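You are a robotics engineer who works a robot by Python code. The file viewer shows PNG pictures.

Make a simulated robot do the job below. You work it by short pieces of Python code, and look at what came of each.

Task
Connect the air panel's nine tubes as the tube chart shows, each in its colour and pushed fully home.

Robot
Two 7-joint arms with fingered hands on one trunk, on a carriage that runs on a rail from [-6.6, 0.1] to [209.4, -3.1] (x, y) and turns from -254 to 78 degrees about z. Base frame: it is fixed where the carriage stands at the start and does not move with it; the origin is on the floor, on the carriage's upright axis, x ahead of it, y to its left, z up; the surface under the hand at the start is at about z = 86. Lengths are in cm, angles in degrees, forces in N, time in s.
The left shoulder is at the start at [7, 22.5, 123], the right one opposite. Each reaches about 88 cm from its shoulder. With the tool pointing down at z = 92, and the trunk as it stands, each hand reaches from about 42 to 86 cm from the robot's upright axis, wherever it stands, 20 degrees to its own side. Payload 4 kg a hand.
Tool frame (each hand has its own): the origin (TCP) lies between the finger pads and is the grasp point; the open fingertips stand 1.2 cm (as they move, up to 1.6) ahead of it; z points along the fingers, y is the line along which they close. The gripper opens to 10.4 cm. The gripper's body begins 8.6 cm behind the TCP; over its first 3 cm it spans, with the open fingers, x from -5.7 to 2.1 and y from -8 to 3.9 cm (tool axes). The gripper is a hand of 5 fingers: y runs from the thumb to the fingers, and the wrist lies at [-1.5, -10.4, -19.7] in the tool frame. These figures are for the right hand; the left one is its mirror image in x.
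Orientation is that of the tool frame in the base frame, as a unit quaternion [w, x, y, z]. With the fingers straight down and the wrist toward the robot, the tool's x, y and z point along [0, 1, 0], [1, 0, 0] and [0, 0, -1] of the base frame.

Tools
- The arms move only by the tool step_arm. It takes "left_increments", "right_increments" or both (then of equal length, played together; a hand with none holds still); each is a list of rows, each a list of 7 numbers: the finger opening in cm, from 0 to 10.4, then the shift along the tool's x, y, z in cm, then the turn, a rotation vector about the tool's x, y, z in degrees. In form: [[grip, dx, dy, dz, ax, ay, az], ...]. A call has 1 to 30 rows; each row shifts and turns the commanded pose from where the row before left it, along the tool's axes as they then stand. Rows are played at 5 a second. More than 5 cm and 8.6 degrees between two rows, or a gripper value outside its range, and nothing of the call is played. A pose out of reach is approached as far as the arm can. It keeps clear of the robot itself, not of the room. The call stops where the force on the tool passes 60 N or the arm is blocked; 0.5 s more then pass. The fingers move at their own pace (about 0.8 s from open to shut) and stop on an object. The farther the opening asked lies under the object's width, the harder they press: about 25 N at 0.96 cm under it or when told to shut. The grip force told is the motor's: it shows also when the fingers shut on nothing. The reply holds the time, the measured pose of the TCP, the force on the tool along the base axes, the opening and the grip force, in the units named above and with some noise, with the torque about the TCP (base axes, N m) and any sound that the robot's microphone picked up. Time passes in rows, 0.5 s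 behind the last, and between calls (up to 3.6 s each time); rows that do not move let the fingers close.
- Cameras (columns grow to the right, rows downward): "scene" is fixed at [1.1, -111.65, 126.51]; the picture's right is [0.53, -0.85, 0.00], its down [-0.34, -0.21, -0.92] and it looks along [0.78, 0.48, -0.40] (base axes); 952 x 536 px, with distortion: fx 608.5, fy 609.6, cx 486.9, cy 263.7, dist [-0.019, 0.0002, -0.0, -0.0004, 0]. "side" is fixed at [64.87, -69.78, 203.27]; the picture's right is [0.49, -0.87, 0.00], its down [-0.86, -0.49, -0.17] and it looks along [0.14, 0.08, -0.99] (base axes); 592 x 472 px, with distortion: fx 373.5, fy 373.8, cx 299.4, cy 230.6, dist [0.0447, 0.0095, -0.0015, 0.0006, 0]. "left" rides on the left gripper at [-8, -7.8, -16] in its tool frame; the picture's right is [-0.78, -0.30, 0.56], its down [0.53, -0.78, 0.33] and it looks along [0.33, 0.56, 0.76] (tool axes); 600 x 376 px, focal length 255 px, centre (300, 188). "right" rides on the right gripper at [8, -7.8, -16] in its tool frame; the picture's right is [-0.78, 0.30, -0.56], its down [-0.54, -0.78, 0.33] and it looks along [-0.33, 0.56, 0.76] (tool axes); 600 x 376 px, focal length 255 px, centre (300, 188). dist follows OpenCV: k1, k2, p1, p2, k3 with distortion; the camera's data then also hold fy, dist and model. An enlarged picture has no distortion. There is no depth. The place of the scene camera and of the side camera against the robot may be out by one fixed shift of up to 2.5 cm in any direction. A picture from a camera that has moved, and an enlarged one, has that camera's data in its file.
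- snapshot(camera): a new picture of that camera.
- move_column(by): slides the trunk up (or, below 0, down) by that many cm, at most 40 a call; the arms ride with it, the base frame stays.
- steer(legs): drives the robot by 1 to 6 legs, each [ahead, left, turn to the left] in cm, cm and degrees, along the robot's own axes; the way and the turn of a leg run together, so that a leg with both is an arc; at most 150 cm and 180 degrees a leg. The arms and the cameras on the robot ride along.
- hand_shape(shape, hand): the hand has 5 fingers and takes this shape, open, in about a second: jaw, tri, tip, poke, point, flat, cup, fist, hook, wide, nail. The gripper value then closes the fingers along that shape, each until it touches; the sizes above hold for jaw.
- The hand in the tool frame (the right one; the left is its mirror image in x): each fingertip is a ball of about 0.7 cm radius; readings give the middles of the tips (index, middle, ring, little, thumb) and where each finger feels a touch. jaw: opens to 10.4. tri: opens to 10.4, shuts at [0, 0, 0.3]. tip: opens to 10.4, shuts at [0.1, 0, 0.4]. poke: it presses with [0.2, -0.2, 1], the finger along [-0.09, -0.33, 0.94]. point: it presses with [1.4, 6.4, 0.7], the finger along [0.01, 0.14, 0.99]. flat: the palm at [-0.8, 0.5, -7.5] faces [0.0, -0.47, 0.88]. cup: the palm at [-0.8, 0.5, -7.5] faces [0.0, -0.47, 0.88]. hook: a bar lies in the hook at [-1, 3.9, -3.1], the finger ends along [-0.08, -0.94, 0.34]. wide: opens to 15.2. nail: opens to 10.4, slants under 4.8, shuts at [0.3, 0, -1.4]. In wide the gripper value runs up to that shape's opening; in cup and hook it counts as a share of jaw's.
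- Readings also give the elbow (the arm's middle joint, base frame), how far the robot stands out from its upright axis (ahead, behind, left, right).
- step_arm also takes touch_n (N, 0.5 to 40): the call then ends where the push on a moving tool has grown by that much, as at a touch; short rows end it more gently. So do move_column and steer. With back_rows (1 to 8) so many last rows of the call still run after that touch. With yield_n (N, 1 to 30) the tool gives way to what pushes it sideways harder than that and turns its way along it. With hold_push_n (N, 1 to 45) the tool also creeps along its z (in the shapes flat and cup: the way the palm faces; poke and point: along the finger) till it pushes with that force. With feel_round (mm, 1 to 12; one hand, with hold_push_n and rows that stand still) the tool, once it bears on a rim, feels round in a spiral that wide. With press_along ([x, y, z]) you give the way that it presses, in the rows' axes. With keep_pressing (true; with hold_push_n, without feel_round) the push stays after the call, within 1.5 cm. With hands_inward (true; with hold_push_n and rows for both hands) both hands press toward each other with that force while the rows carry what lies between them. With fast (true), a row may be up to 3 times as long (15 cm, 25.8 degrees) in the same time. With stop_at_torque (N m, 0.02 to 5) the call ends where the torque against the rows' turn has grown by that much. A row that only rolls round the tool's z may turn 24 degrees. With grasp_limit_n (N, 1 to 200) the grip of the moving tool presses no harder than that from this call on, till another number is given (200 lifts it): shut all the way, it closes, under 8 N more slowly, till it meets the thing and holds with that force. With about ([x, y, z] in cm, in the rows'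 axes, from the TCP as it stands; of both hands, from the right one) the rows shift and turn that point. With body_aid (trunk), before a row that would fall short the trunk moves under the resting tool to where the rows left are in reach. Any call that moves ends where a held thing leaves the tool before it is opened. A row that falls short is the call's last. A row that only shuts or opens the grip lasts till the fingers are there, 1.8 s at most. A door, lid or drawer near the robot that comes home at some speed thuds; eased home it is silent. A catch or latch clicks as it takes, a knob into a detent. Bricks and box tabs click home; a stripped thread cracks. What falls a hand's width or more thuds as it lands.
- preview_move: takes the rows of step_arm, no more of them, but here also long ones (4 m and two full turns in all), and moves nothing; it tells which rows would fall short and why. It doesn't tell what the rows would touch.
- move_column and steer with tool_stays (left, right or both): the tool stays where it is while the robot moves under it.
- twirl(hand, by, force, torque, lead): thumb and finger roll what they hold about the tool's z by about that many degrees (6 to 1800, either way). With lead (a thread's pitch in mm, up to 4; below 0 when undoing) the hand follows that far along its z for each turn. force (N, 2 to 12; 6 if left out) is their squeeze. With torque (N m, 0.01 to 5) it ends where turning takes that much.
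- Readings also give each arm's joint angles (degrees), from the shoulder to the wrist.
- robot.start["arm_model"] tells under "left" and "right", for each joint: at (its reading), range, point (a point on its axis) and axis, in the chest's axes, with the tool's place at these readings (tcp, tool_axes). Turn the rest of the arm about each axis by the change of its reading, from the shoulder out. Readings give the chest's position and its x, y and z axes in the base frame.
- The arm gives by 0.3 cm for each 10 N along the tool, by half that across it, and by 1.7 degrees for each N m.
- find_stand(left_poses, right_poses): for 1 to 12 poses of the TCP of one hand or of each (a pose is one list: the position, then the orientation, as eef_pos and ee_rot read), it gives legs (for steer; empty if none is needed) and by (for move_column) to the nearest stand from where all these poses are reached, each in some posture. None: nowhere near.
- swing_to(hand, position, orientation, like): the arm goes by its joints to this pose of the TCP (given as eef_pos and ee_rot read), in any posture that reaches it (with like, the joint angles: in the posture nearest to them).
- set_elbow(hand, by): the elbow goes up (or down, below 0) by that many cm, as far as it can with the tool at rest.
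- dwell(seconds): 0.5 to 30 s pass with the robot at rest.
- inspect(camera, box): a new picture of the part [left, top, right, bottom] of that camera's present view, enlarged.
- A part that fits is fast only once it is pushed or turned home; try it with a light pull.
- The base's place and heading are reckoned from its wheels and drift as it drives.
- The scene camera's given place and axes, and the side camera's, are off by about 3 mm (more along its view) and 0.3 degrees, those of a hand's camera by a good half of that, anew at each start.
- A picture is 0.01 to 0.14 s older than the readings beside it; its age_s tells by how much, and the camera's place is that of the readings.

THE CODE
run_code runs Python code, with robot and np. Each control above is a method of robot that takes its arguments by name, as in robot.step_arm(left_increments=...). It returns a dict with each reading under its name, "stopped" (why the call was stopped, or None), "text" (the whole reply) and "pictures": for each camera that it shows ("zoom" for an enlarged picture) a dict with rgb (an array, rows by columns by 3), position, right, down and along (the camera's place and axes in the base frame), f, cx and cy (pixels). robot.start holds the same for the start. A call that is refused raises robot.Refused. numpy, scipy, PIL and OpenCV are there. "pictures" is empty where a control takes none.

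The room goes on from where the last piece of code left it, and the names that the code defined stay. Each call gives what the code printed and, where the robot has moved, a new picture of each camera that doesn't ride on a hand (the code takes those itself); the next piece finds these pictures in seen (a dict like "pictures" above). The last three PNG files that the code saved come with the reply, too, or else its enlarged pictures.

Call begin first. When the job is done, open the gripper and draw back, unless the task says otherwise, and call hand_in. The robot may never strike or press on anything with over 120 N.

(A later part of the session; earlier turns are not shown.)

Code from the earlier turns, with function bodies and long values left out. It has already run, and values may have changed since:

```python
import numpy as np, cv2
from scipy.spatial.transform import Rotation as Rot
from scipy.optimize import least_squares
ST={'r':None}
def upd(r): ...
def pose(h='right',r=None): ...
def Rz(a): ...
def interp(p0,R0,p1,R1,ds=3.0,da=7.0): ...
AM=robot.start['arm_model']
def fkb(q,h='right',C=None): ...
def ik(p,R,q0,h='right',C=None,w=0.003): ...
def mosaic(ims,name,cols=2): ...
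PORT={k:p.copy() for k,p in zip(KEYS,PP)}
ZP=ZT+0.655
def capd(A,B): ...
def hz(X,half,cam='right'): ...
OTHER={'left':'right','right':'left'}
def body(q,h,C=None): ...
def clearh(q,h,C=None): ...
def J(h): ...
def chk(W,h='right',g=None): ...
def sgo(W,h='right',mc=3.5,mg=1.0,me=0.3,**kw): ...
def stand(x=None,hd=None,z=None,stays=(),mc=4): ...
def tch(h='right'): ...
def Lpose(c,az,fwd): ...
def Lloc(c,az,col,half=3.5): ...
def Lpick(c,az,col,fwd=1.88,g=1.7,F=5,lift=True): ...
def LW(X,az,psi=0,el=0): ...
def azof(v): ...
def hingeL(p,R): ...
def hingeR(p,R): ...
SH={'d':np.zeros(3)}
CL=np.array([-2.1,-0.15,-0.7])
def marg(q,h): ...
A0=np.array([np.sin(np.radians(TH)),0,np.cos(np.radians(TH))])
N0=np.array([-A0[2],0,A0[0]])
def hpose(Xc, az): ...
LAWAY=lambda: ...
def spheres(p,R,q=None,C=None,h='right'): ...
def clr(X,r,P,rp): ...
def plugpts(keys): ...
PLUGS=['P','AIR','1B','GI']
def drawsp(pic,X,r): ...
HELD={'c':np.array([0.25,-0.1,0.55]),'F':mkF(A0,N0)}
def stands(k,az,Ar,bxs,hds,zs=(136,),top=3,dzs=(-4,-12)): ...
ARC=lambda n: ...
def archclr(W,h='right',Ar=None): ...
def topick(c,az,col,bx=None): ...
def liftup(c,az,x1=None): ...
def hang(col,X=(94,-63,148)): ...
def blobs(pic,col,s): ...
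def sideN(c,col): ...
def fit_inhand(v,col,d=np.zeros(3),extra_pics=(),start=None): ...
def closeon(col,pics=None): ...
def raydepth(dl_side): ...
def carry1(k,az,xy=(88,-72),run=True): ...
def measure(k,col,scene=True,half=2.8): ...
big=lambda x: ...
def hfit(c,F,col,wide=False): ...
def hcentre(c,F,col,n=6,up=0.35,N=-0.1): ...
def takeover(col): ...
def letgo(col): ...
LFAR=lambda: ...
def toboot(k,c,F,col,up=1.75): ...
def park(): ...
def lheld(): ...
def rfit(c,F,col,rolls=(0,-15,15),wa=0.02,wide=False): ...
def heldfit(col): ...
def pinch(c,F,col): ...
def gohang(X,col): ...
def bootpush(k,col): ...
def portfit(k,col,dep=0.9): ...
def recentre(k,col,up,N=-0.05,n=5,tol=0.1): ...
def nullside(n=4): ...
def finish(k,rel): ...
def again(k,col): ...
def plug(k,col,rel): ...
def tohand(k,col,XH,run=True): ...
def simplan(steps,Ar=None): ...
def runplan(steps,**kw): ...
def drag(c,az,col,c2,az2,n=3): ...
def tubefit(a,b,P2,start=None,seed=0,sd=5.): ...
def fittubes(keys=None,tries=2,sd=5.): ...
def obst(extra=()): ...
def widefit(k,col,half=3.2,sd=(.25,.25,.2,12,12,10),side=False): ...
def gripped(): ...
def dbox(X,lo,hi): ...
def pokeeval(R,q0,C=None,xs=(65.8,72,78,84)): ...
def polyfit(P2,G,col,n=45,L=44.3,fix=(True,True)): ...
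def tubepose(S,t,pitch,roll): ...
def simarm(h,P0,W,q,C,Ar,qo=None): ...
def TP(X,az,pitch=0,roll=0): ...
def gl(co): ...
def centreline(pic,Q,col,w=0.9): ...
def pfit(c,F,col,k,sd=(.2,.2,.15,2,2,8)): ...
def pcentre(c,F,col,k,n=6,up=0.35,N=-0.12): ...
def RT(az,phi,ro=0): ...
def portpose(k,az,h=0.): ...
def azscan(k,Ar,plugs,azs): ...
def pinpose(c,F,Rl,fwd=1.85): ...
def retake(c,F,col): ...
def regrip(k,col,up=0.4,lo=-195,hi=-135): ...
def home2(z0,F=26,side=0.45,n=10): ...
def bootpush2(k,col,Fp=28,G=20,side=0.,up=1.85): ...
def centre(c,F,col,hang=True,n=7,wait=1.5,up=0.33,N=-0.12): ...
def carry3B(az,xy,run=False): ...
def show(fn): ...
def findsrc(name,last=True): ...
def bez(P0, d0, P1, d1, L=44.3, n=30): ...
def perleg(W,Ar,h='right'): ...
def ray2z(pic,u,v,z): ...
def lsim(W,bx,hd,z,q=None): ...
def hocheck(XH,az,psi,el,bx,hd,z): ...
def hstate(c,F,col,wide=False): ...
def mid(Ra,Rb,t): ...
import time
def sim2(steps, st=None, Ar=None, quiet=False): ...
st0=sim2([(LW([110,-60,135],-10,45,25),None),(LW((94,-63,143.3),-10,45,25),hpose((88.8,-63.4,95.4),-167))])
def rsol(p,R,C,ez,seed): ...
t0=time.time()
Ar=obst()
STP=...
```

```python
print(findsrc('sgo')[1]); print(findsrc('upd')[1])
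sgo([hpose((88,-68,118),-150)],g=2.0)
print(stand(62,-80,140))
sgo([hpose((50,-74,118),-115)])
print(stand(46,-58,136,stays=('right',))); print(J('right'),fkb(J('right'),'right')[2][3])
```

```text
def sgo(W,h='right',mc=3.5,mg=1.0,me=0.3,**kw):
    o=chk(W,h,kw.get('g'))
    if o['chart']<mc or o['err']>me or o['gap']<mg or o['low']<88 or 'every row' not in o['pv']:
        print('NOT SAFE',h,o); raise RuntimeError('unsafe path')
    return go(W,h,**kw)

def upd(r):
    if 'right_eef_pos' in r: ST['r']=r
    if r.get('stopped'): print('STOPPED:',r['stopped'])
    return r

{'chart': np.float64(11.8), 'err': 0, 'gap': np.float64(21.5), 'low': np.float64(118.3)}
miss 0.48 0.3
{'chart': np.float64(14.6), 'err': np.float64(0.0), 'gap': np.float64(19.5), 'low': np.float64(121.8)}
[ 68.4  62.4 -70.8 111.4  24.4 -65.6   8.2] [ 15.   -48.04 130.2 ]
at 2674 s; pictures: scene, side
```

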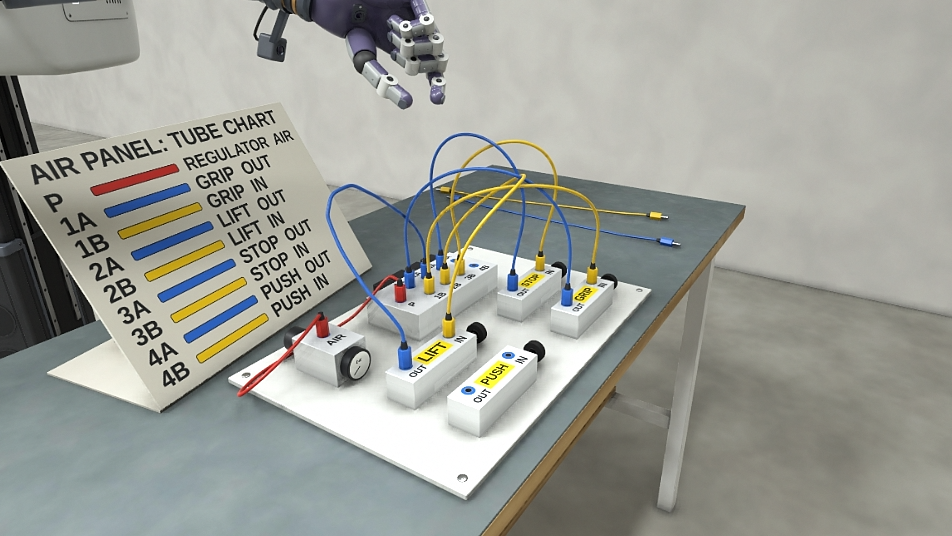

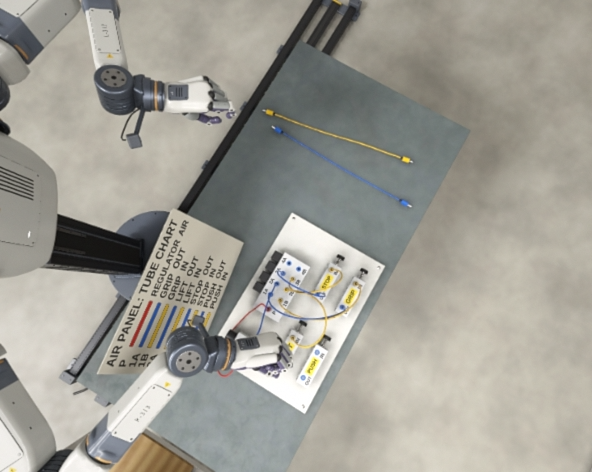

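```python
def curC():
    return None
def wristpath(Tb,seed,ez,n=16,zmin=None):
    qA=J('right'); qB,e=rsol(Tb[0],Tb[1],None,ez,seed); pA=pose()[0]; eA=fkb(qA,'right')[2][3][2]; eB=fkb(qB,'right')[2][3][2]; q=qA.copy(); P=[]; Qs=[]
    off=pA-fkb(qA,'right')[0]
    for t in np.linspace(0,1,n+1)[1:]:
        w=qA[4:]+(qB[4:]-qA[4:])*t; pt=pA+(Tb[0]-pA)*t
        def f(x):
            P_,T_,pts=fkb(np.r_[x,w],'right'); return np.r_[P_-pt,0.2*(pts[3][2]-(eA+(eB-eA)*t))]
        x=least_squares(f,q[:4]).x; q=np.r_[x,w]; P_,T_,_=fkb(q,'right'); P.append((P_,T_)); Qs.append(q)
    return P,np.array(Qs),e
Tb=hpose((50,-81,117),-60)
P,Qs,e=wristpath(Tb,[66,64,-67,76,-58,38,67],132)
for (p_,R_),q in zip(P,Qs):
    X_,r_=spheres(p_,R_,q); print(q.round().tolist(),p_.round(1),'axis',(R_@A0).round(2),'az',round(azof(R_@N0)),round(clr(X_,r_,obst(),0.2),1))
print(e,chk(P))
```

```text
[67.0, 65.0, -72.0, 112.0, 20.0, -59.0, 11.0] [ 49.6 -74.2 118.7] axis [ 0.07 -0.09 -0.99] az -113 11.0
[66.0, 67.0, -73.0, 113.0, 15.0, -52.0, 15.0] [ 49.6 -74.6 118.6] axis [ 0.12 -0.13 -0.98] az -110 10.8
[64.0, 69.0, -73.0, 112.0, 11.0, -45.0, 18.0] [ 49.6 -75.1 118.5] axis [ 0.17 -0.17 -0.97] az -107 10.5
[63.0, 71.0, -74.0, 111.0, 6.0, -39.0, 21.0] [ 49.6 -75.5 118.4] axis [ 0.21 -0.19 -0.96] az -104 10.3
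[62.0, 72.0, -74.0, 110.0, 2.0, -32.0, 24.0] [ 49.6 -76.  118.4] axis [ 0.24 -0.2  -0.95] az -101 9.4
[61.0, 73.0, -74.0, 108.0, -3.0, -25.0, 27.0] [ 49.6 -76.4 118.3] axis [ 0.27 -0.21 -0.94] az -97 8.7
[61.0, 74.0, -74.0, 105.0, -8.0, -18.0, 31.0] [ 49.6 -76.9 118.2] axis [ 0.29 -0.21 -0.93] az -93 8.2
[61.0, 74.0, -75.0, 102.0, -12.0, -12.0, 34.0] [ 49.6 -77.3 118.2] axis [ 0.3  -0.21 -0.93] az -89 8.1
[62.0, 74.0, -75.0, 99.0, -17.0, -5.0, 37.0] [ 49.6 -77.7 118.1] axis [ 0.3  -0.19 -0.93] az -85 8.3
[63.0, 74.0, -75.0, 96.0, -21.0, 2.0, 40.0] [ 49.7 -78.2 118. ] axis [ 0.29 -0.18 -0.94] az -81 8.9
[65.0, 73.0, -76.0, 93.0, -26.0, 9.0, 43.0] [ 49.7 -78.6 118. ] axis [ 0.27 -0.16 -0.95] az -76 9.8
[66.0, 72.0, -76.0, 89.0, -30.0, 15.0, 47.0] [ 49.7 -79.1 117.9] axis [ 0.24 -0.13 -0.96] az -72 10.9
[68.0, 71.0, -77.0, 85.0, -35.0, 22.0, 50.0] [ 49.7 -79.5 117.8] axis [ 0.2  -0.11 -0.97] az -68 11.1
[70.0, 69.0, -77.0, 81.0, -40.0, 29.0, 53.0] [ 49.7 -80.  117.7] axis [ 0.16 -0.08 -0.98] az -65 11.0
[72.0, 67.0, -76.0, 77.0, -44.0, 36.0, 56.0] [ 49.7 -80.4 117.7] axis [ 0.1  -0.05 -0.99] az -62 10.9
[74.0, 65.0, -75.0, 73.0, -49.0, 43.0, 59.0] [ 49.7 -80.9 117.6] axis [ 0.04 -0.01 -1.  ] az -60 10.8
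1.3131727444907477e-11 {'chart': 14.8, 'err': 0.0, 'gap': 33.0, 'low': 118.4, 'jm': 31.4, 'q': [95, 64, -107, 73, -28, 37, 48], 'pv': 'every row is in reach'}
at 2674 s; pictures: scene, side
```

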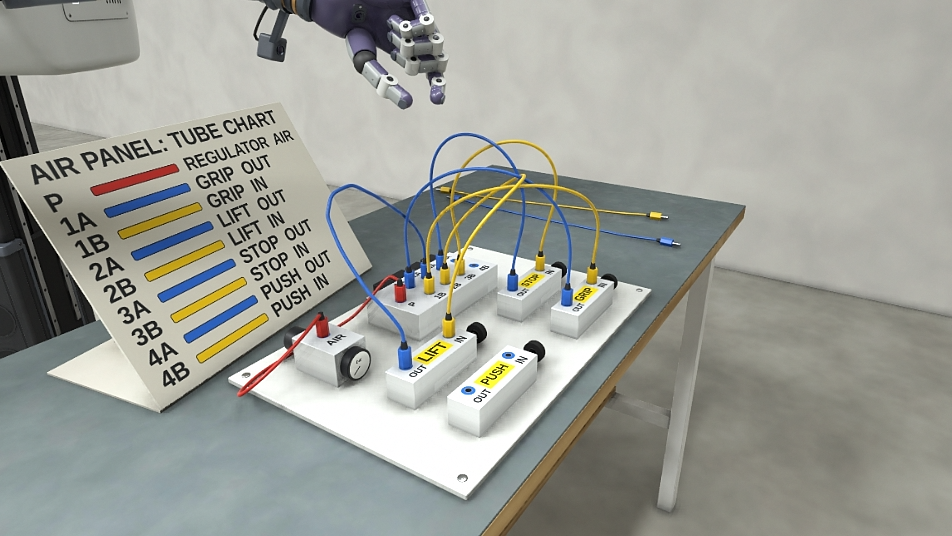

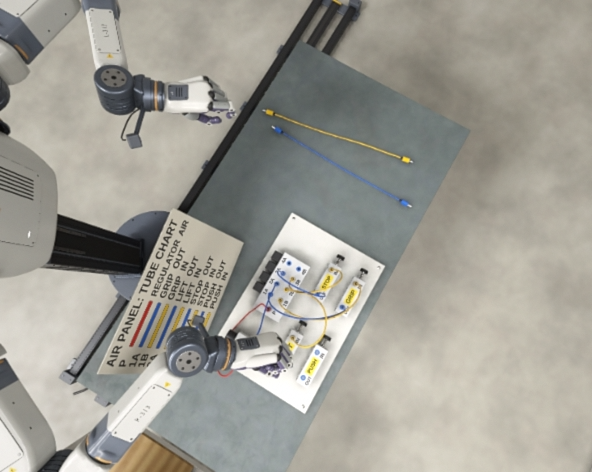

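```python
for i in range(0,16,4):
    sgo(P[i:i+4]); print(J('right').round())
print(fkb(J('right'),'right')[2][3])
W=[hpose((49.5,-83,102),-60),hpose(PORT['PI']+[0,0,4.6],-60),hpose(PORT['PI']+[0,0,0.6],-60)]
print(chk(W)); perleg(W,obst())
for az_ in (-65,-55,-50):
    W=[hpose((48,-83.5,104),az_),hpose((51,-82.5,97),az_),hpose(PORT['PI']+[0,0,4.6],az_),hpose(PORT['PI']+[0,0,0.6],az_)]; print(az_,chk(W)); perleg(W,obst())
```

```text
[ 59.  70. -69. 111.   7. -40.  18.]
[ 54.  73. -66. 102.  -4. -11.  23.]
[ 83.  72. -97.  89.  -6.  14.  26.]
[  99.   64. -114.   74.  -22.   35.   44.]
[ 14.75 -48.23 137.89]
{'chart': 7.4, 'err': 0.0, 'gap': 33.0, 'low': 94.7, 'jm': 32.1, 'q': [59, 40, -94, 34, -1, 42, 8], 'pv': 'every row is in reach'}
[ 49.2 -82.9 102.6] clr 3.0 plugs 11.6
[ 52.8 -81.5  95.6] clr -0.2 plugs 4.9
[ 52.8 -81.5  91.6] clr 0.2 plugs 1.6
-65 {'chart': 7.5, 'err': 0.0, 'gap': 33.0, 'low': 94.7, 'jm': 34.9, 'q': [58, 43, -92, 42, -1, 33, 9], 'pv': 'every row is in reach'}
[ 47.7 -83.3 104.6] clr 4.7 plugs 13.8
[ 50.7 -82.3  97.6] clr 1.0 plugs 6.9
[ 52.9 -81.5  95.6] clr -0.2 plugs 5.0
[ 52.9 -81.5  91.6] clr 0.3 plugs 1.7
-55 {'chart': 7.0, 'err': 0.0, 'gap': 33.0, 'low': 94.7, 'jm': 20.0, 'q': [60, 35, -97, 22, 0, 53, 7], 'pv': 'every row is in reach'}
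[ 47.7 -83.4 104.6] clr 5.2 plugs 13.8
[ 50.7 -82.4  97.6] clr 1.9 plugs 6.8
[ 52.8 -81.6  95.6] clr -0.1 plugs 4.7
[ 52.8 -81.6  91.6] clr 0.3 plugs 1.6
-50 {'chart': 6.2, 'err': 0.5, 'gap': 33.0, 'low': 94.9, 'jm': 5.0, 'q': [60, 28, -98, 7, -1, 64, 5], 'pv': 'right hand would fall short: row 12 (row 12: joint 4 at its end (1 is at the shoulder); short by 1.1 cm and 0.0 degrees; the last pose is in reach with the trunk moved by -15.0 cm; with body_aid the robot looks for a place from which the rows are in reach)'}
[ 47.7 -83.4 104.6] clr 5.5 plugs 13.7
[ 50.7 -82.4  97.6] clr 2.4 plugs 6.8
[ 52.8 -81.6  95.6] clr 0.3 plugs 4.6
[ 52.8 -81.6  91.6] clr 0.6 plugs 1.7
at 2679 s; pictures: scene, side
```

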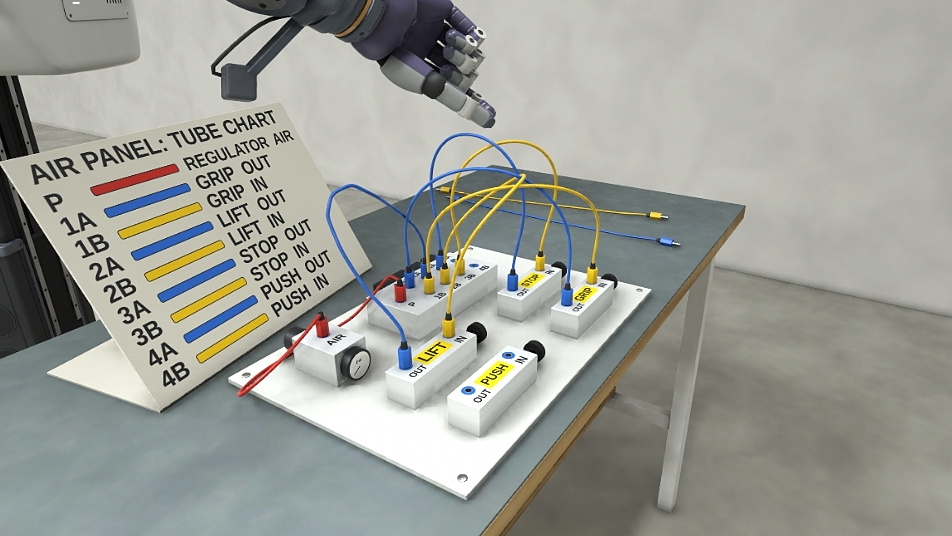

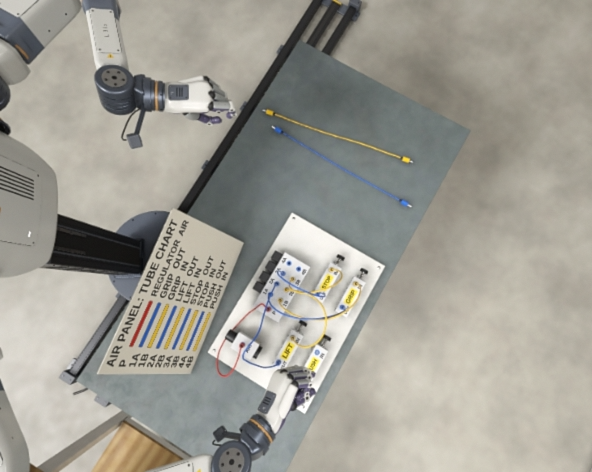

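```python
PW=P
Pb,Qs,e=wristpath(hpose((50,-74,118),-115),[68,62,-71,111,24,-65,8],132)
for i in range(0,16,4):
    sgo(Pb[i:i+4]); print(J('right').round())
print(stand(62,-80,140,stays=('right',))); print(J('right').round())
park()
c=np.array([112.65,-30.75,ZP]); W=topick(c,90,'y',bx=68.5)
```

```text
[  93.   71. -108.   90.  -16.   11.   41.]
[  94.   72. -112.  103.  -10.  -15.   41.]
[ 105.   68. -121.  110.    9.  -38.   35.]
miss 0.31 0.3
[ 109.   60. -122.  111.   27.  -56.   29.]
{'chart': np.float64(18.7), 'err': np.float64(0.0), 'gap': np.float64(31.1), 'low': np.float64(121.5)}
[ 102.   47. -121.  100.   21.  -36.   28.]
arch 11.1 at 1/22, plugs 24.3
{'chart': np.float64(17.6), 'err': 0, 'gap': np.float64(33.0), 'low': np.float64(118.7)}
{'chart': 21.2, 'err': 0.0, 'gap': 33.0, 'low': 91.3, 'jm': 18.4, 'q': [31, 59, -85, 104, 20, -86, 147], 'pv': 'every row is in reach'} arch 26.9 at 1/33, plugs 33.3
at 2699 s; pictures: scene, side
```

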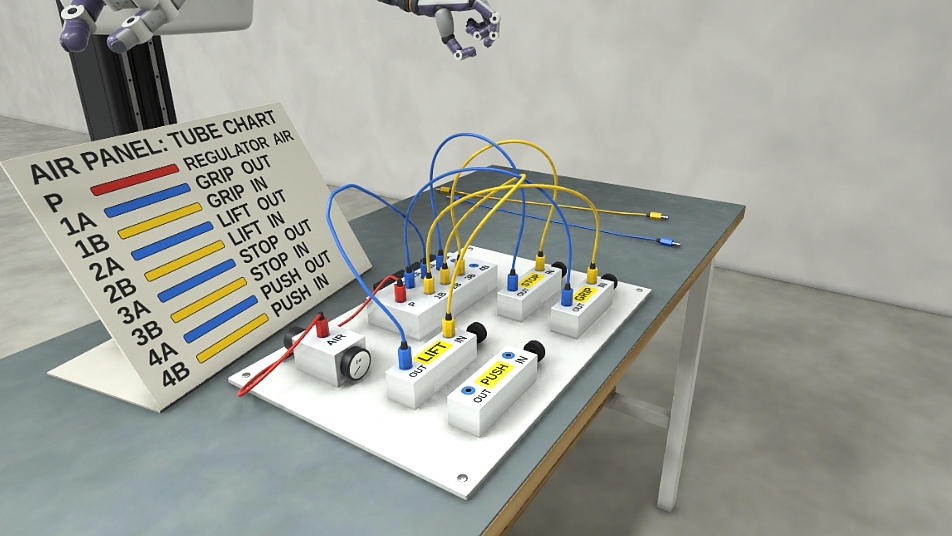

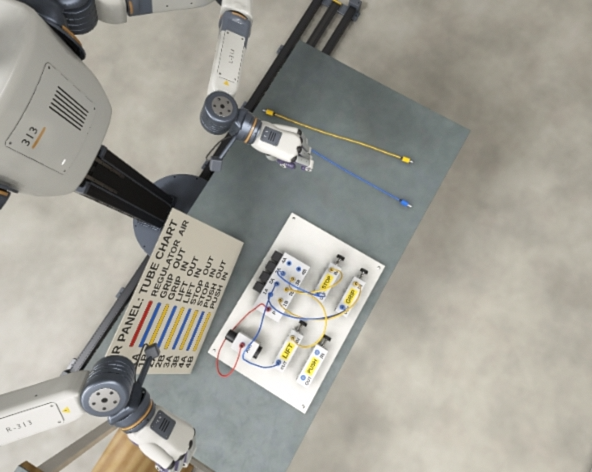

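```python
print(J('right').round(),fkb(J('right'),'right')[2][3])
sgo(W,'left',g=1.7); c,az,v=Lloc(c,92,'y'); mosaic([v,hz(c,7,'left')],'a')
```

```text
[ 116.   78. -122.  115.   32.  -74.   27.] [ 15.94 -25.53 143.25]
located [112.65 -31.27  86.61] 98.8 0.021
at 2703 s; pictures: scene, side, a.png
```

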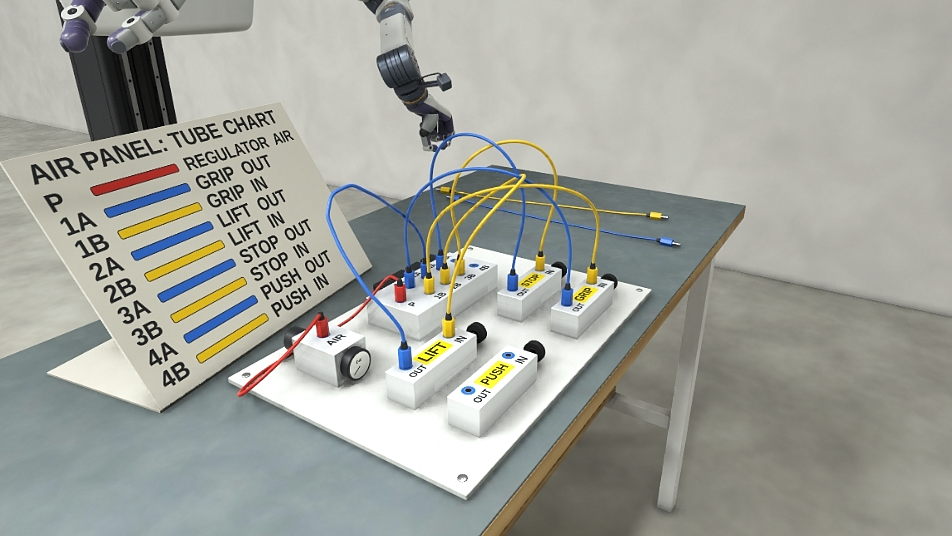

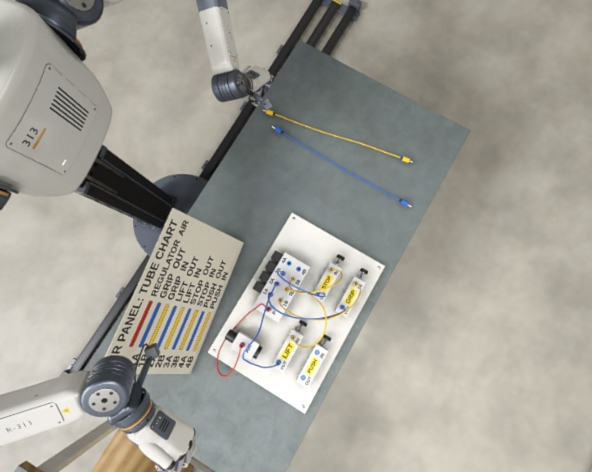

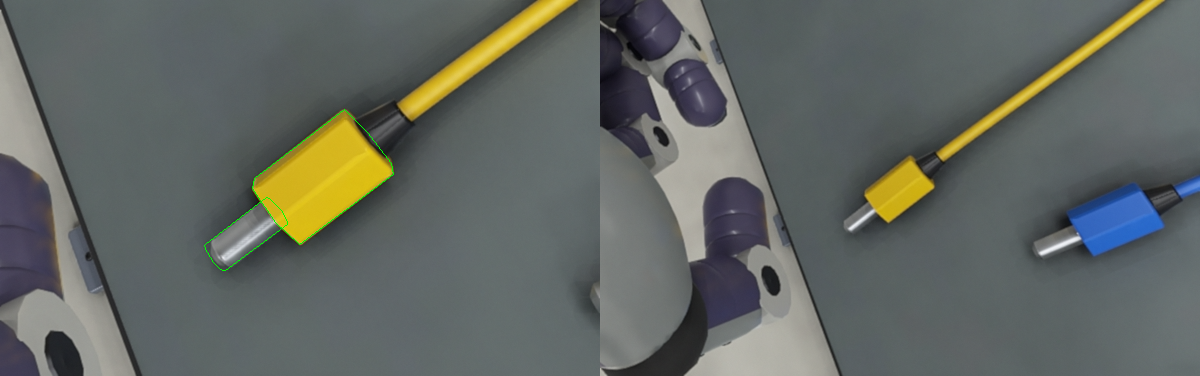

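```python
print(chk([Lpose(c,az,1.88)],'left'))
v1=Lpick(c,az,'y'); print(lheld())
pL,RL=pose('left'); mosaic([v1,hz(pL+RL@CL,2.8,'left')],'a')
```

```text
{'chart': 27.7, 'err': 0.0, 'gap': 33.0, 'low': 91.3, 'jm': 20.1, 'q': [31, 57, -82, 102, 26, -90, 151], 'pv': 'every row is in reach'}
located [112.64 -31.14  86.61] 99.4 0.021
STOPPED: stopped in row 5 (left hand): the force on the tool changed by as much as was asked; the commanded pose now lies on the row's line, as far along as the tool got
dz -0.05
   l touch [[-0.61, 1.63, -0.65], None]  tips [-0.28, 1.59, -1.44] [-0.22, -1.75, -1.4] w 1.72 0.0 F [-0.13, 0.36, 1.99]
   l touch [[-0.49, 0.41, -1.25], [-0.28, -0.49, -1.42]]  tips [-0.32, 0.64, -1.4] [-0.3, -1.08, -1.59] w 0.36 5.2 F [0.85, 0.33, 2.69]
   l touch [[-0.43, 0.11, -1.28], [-0.3, -0.47, -1.4]]  tips [-0.43, 0.58, -1.4] [-0.3, -1.08, -1.59] w 0.3 5.0 F [-0.2, -0.1, 0.5]
True
at 2711 s; pictures: scene, side, a.png
```

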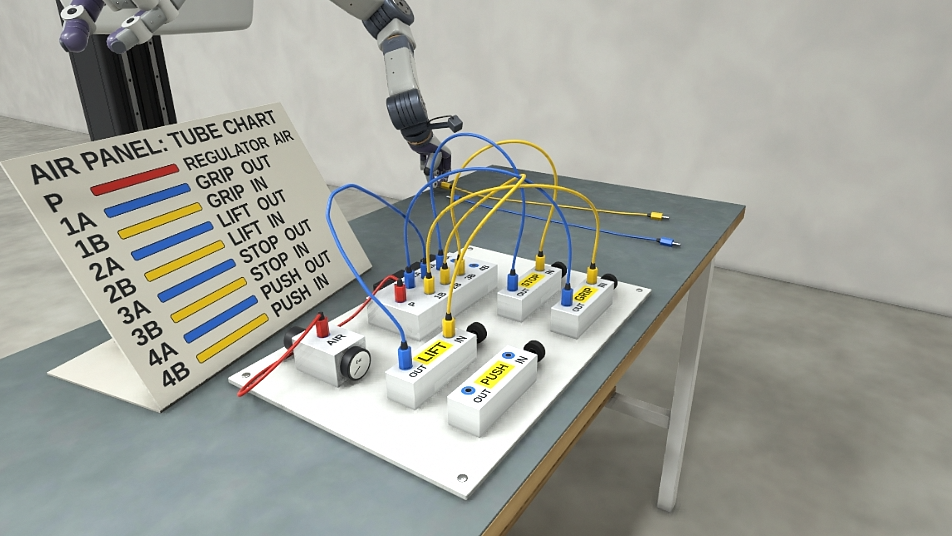

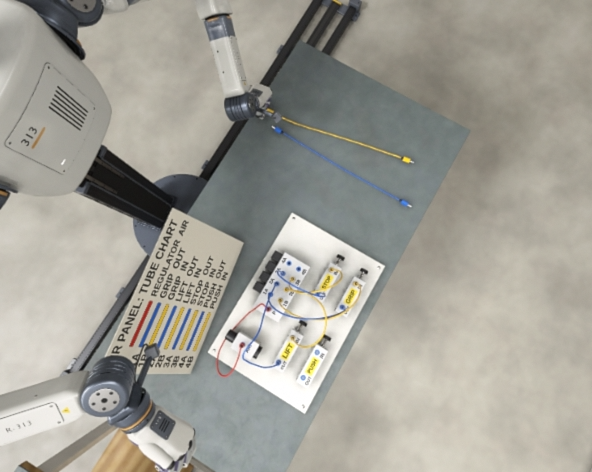

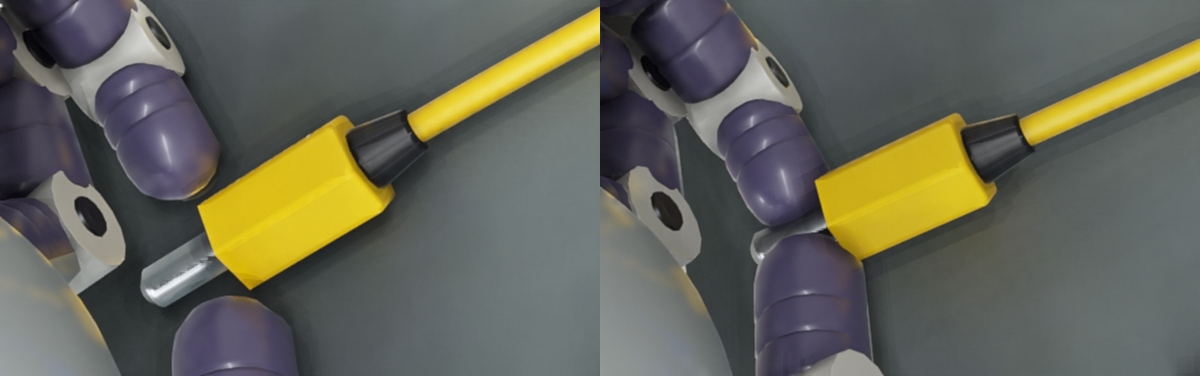

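```python
liftup(c,az,118)
Y,P_=hang('y',X=(94,-63,143.3))
```

```text
l touch [[-0.35, 0.09, -1.35], [-0.17, -0.47, -1.4]]  tips [-0.52, 0.48, -1.38] [-0.18, -0.97, -1.6] w 0.0 15.0 F [0.16, 0.26, -0.07]
   l touch [[-0.23, -0.01, -1.03], [-0.32, -0.41, -1.2]]  tips [-0.46, 0.48, -1.43] [-0.29, -0.97, -1.5] w 0.0 14.5 F [0.2, 0.1, 0.1]
{'chart': np.float64(19.6), 'err': np.float64(0.0), 'gap': np.float64(26.0), 'low': np.float64(124.4)}
   l touch [[-0.19, 0.04, -1.01], [-0.32, -0.45, -1.27]]  tips [-0.46, 0.48, -1.43] [-0.29, -0.97, -1.5] w 0.0 14.7 F [0.8, -0.4, 0.0]
   l touch [[-0.26, 0.08, -1.04], [-0.33, -0.52, -1.1]]  tips [-0.44, 0.41, -1.36] [-0.18, -1.01, -1.51] w 0.0 15.3 F [-0.7, 0.3, -0.8]
[ 88.7  -62.92  95.43]
[ 88.7  -62.92  95.43]
[ 88.7  -62.92  95.43]
[ 88.7  -62.92  95.43]
at 2753 s; pictures: scene, side, 3526_zoom.png, 3528_zoom.png, 3529_zoom.png
```

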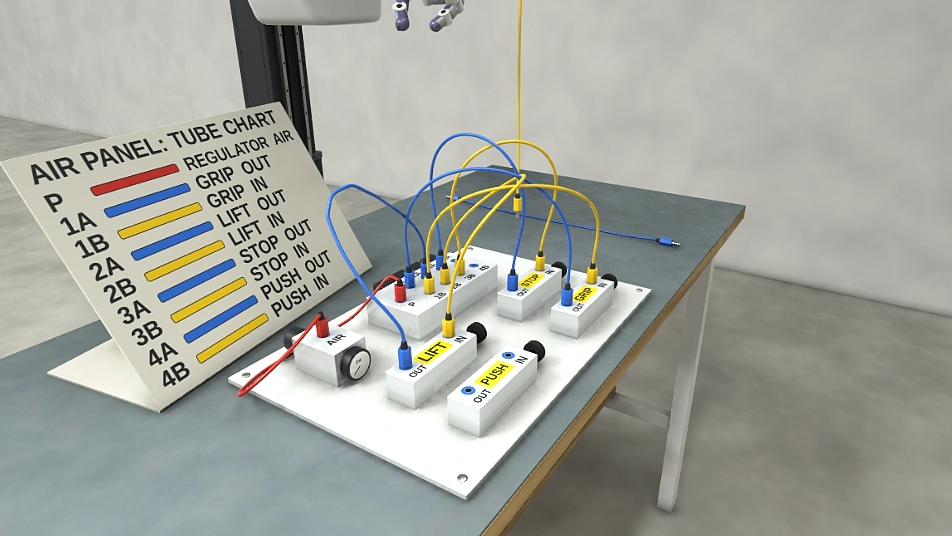

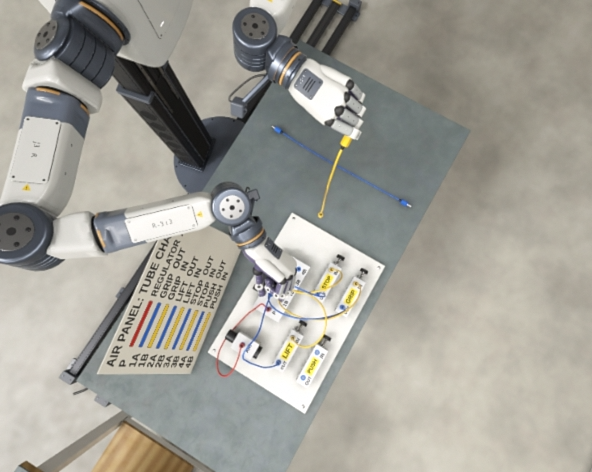

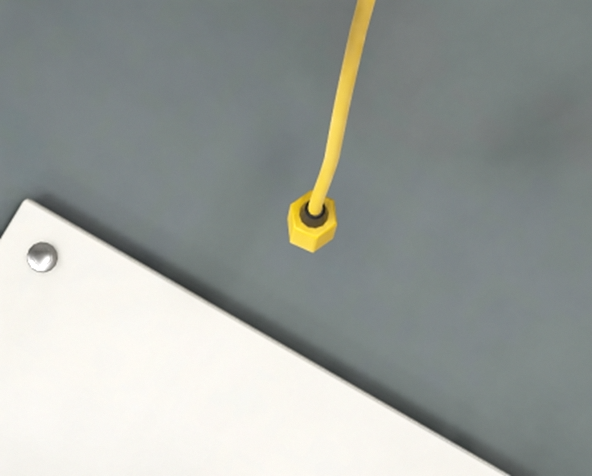

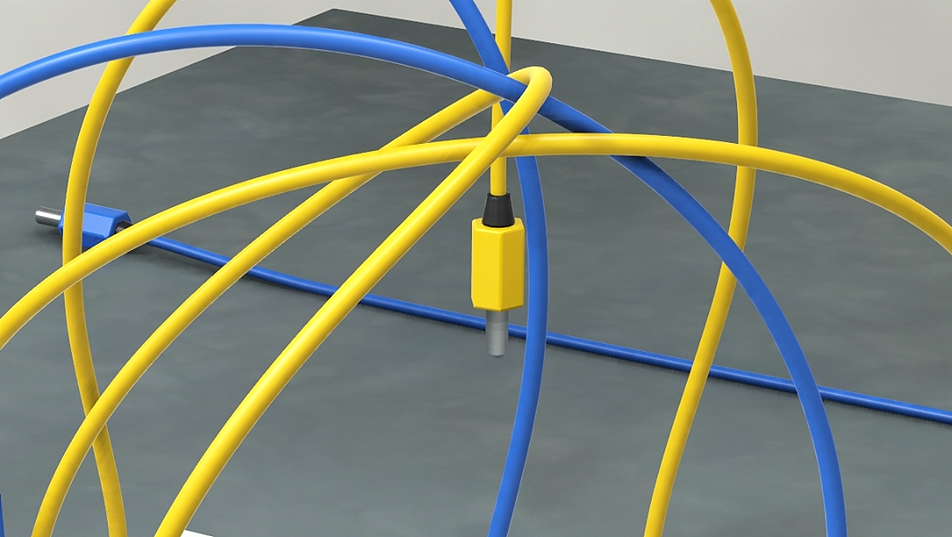

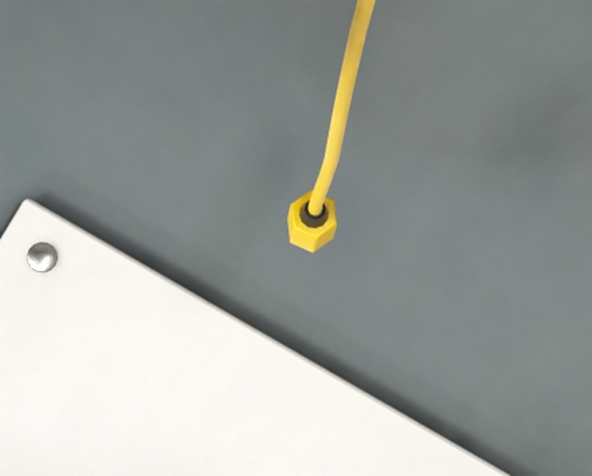

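```python
print(findsrc('gohang')[1]); print(findsrc('pinch')[1])
upd(robot.set_elbow(hand='right',by=-11)); print(J('right').round(),fkb(J('right'),'right')[2][3],clearh(J('right'),'right'))
c,F=gohang(Y,'y')
```

```text
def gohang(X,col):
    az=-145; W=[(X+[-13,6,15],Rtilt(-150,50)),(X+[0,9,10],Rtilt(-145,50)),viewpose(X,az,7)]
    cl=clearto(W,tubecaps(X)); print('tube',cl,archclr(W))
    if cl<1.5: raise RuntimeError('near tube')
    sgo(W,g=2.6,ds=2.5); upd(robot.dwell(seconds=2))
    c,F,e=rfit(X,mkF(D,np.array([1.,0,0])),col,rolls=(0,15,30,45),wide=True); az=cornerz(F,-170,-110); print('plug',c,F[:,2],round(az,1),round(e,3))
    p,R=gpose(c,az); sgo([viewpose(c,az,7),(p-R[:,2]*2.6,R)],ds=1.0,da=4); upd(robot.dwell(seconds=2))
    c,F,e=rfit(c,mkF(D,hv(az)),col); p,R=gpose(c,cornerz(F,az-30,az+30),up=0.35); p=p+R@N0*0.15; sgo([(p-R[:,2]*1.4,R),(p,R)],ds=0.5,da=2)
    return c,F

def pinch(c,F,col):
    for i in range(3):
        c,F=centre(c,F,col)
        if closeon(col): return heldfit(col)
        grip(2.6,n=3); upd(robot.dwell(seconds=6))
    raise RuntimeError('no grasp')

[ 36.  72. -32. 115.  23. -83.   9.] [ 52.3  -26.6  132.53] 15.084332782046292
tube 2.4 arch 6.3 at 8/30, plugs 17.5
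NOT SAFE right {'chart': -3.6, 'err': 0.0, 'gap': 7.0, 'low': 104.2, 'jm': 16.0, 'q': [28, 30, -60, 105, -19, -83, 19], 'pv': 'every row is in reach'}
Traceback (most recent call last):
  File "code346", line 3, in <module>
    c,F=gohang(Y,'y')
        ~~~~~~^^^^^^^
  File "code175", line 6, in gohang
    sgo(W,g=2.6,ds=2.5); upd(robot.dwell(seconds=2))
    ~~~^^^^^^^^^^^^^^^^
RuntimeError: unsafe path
at 2756 s; pictures: scene, side
```

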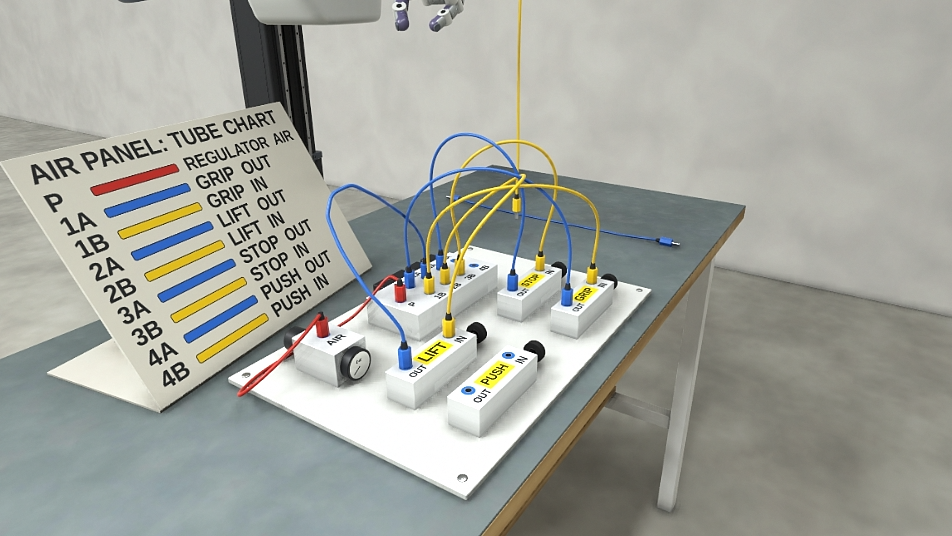

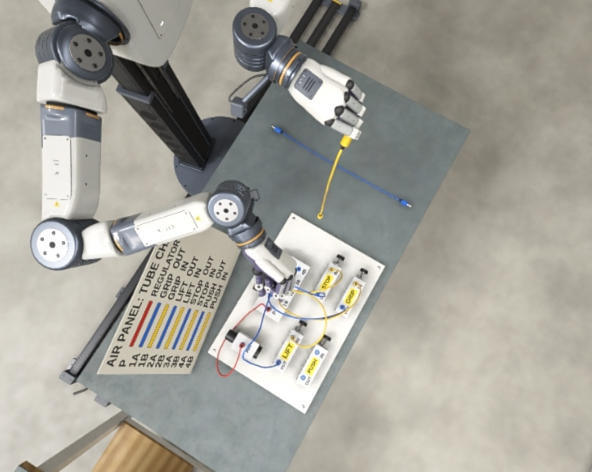

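```python
upd(robot.set_elbow(hand='right',by=11)); print(J('right').round(),fkb(J('right'),'right')[2][3],clearh(J('right'),'right'))
c,F=gohang(Y,'y')
```

```text
[ 111.   78. -117.  115.   31.  -74.   26.] [ 51.51 -26.91 142.85] 23.430724073825573
tube 2.4 arch 6.4 at 8/30, plugs 17.5
plug [ 88.54 -62.9   95.6 ] [ 0.01 -0.   -1.  ] -145.2 0.008
  edge fit [[0.76, 0.58, 0.48], [0.27, None, None]] 0.053
at 2771 s; pictures: scene, side, c.png
```

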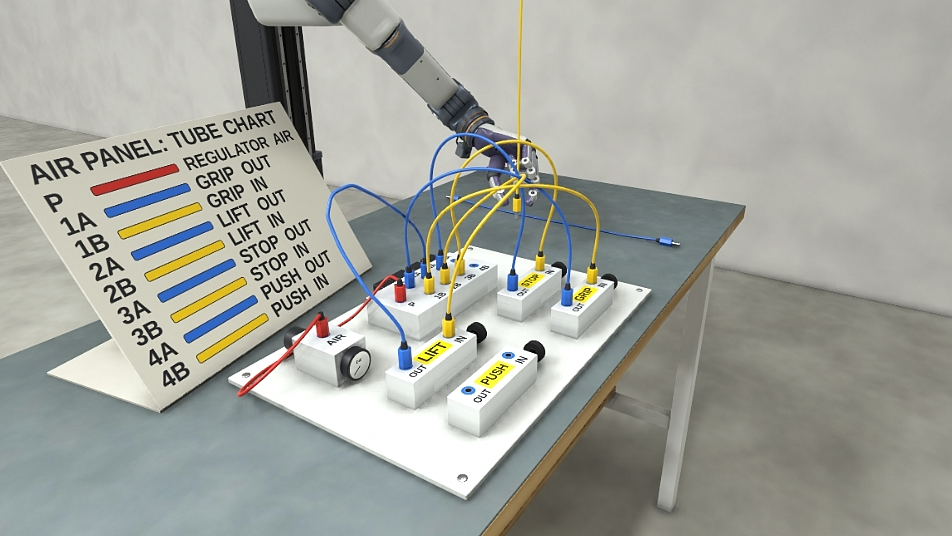

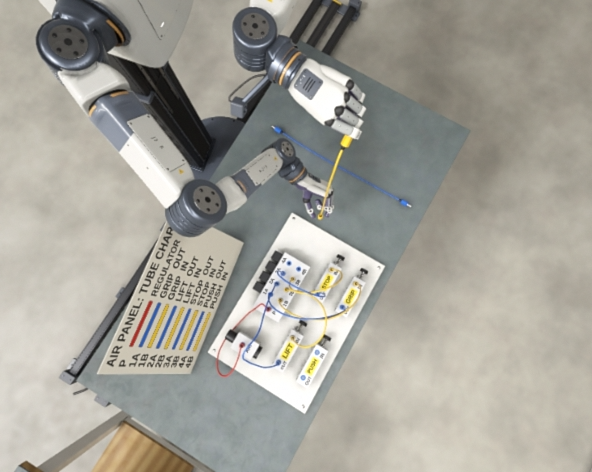

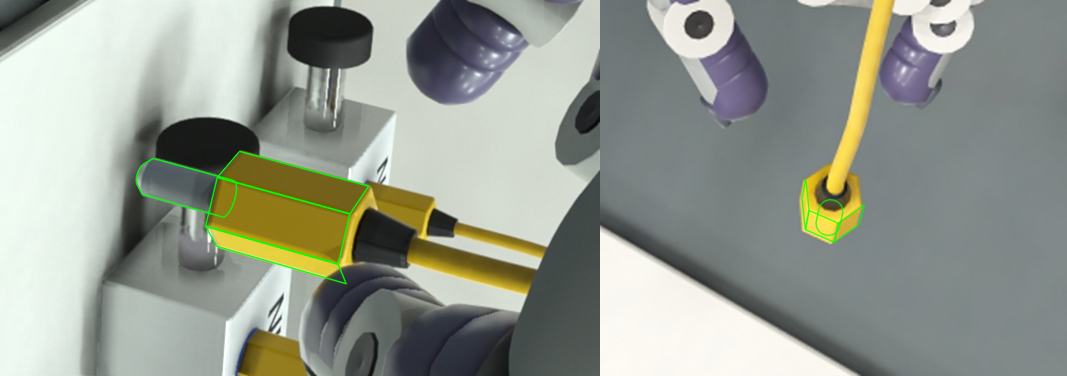

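```python
ims=pinch(c,F,'y'); SH['d']=np.zeros(3); mosaic(ims,'a'); print(HELD); upd(robot.dwell(seconds=1)); tch(); tch('left'); print(J('right').round(),fkb(J('right'),'right')[2][3])
```

```text
edge fit [[0.82, 0.64, 0.54], [0.22, None, None]] 0.028
  edge fit [[0.82, 0.64, 0.54], [0.22, None, None]] 0.03
  centre: along -0.19 y 0.01 N 0.1 turn 0.4 spread 0.01 top (-0.15, 0.06)
  edge fit [[0.79, 0.66, 0.47], [0.77, None, None]] 0.029
  edge fit [[0.8, 0.64, 0.48], [0.74, None, None]] 0.03
  centre: along 0.04 y -0.06 N 0.27 turn 0.5 spread 0.01 top (-0.0, -0.03)
  edge fit [[0.81, 0.67, 0.48], [0.22, None, None]] 0.03
  edge fit [[0.82, 0.67, 0.48], [0.22, None, None]] 0.029
  centre: along -0.2 y 0.02 N 0.17 turn 2.1 spread 0.01 top (-0.08, 0.02)
  edge fit [[0.81, 0.66, 0.49], [0.23, None, None]] 0.031
  edge fit [[0.82, 0.65, 0.48], [0.22, None, None]] 0.029
  centre: along 0.17 y 0.13 N -0.01 turn 1.0 spread 0.01 top (-0.11, 0.03)
  edge fit [[0.81, 0.65, 0.5], [0.21, None, None]] 0.029
  edge fit [[0.81, 0.67, 0.5], [0.22, None, None]] 0.029
  centre: along -0.09 y 0.01 N -0.18 turn 1.5 spread 0.01 top (-0.16, 0.06)
  edge fit [[0.82, 0.66, 0.51], [0.22, None, None]] 0.03
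  edge fit [[0.8, 0.66, 0.48], [0.21, None, None]] 0.029
  centre: along -0.07 y -0.1 N -0.01 turn 1.3 spread 0.01 top (-0.13, 0.04)
   r touch [[0.11, 0.72, 0.3], [-0.35, -0.49, 0.19]]  tips [0.21, 1.12, 0.4] [-0.38, -1.03, 0.23] w 0.78 25.1 F [-0.52, 0.01, -0.05]
held [ 0.14 -0.04  0.4 ] [ 0.74 -0.26  0.62] [[0.36, 0.49, 0.37], [0.48, 0.46, 0.38], [0.47, None, None]] [-0.07  0.12 -0.05] [0.   0.1  0.01]
depth fix -0.06 [ 0.16 -0.06  0.35]
{'c': array([ 0.16, -0.06,  0.35]), 'F': array([[-0.61, -0.28,  0.74],
       [ 0.12, -0.96, -0.26],
       [ 0.78, -0.07,  0.62]])}
   r touch [[0.11, 0.73, 0.28], [-0.28, -0.54, 0.17]]  tips [0.21, 1.12, 0.4] [-0.38, -1.03, 0.23] w 0.78 25.2 F [-0.05, -0.03, 0.01]
   l touch [[-0.25, -0.01, -1.05], [-0.32, -0.51, -1.09]]  tips [-0.42, 0.44, -1.38] [-0.24, -0.98, -1.56] w 0.0 15.0 F [0.08, 0.18, -0.13]
[  72.   35. -122.   96.    3.  -76.   63.] [ 69.55 -42.6  130.35]
at 2797 s; pictures: scene, side, c.png, a.png
```

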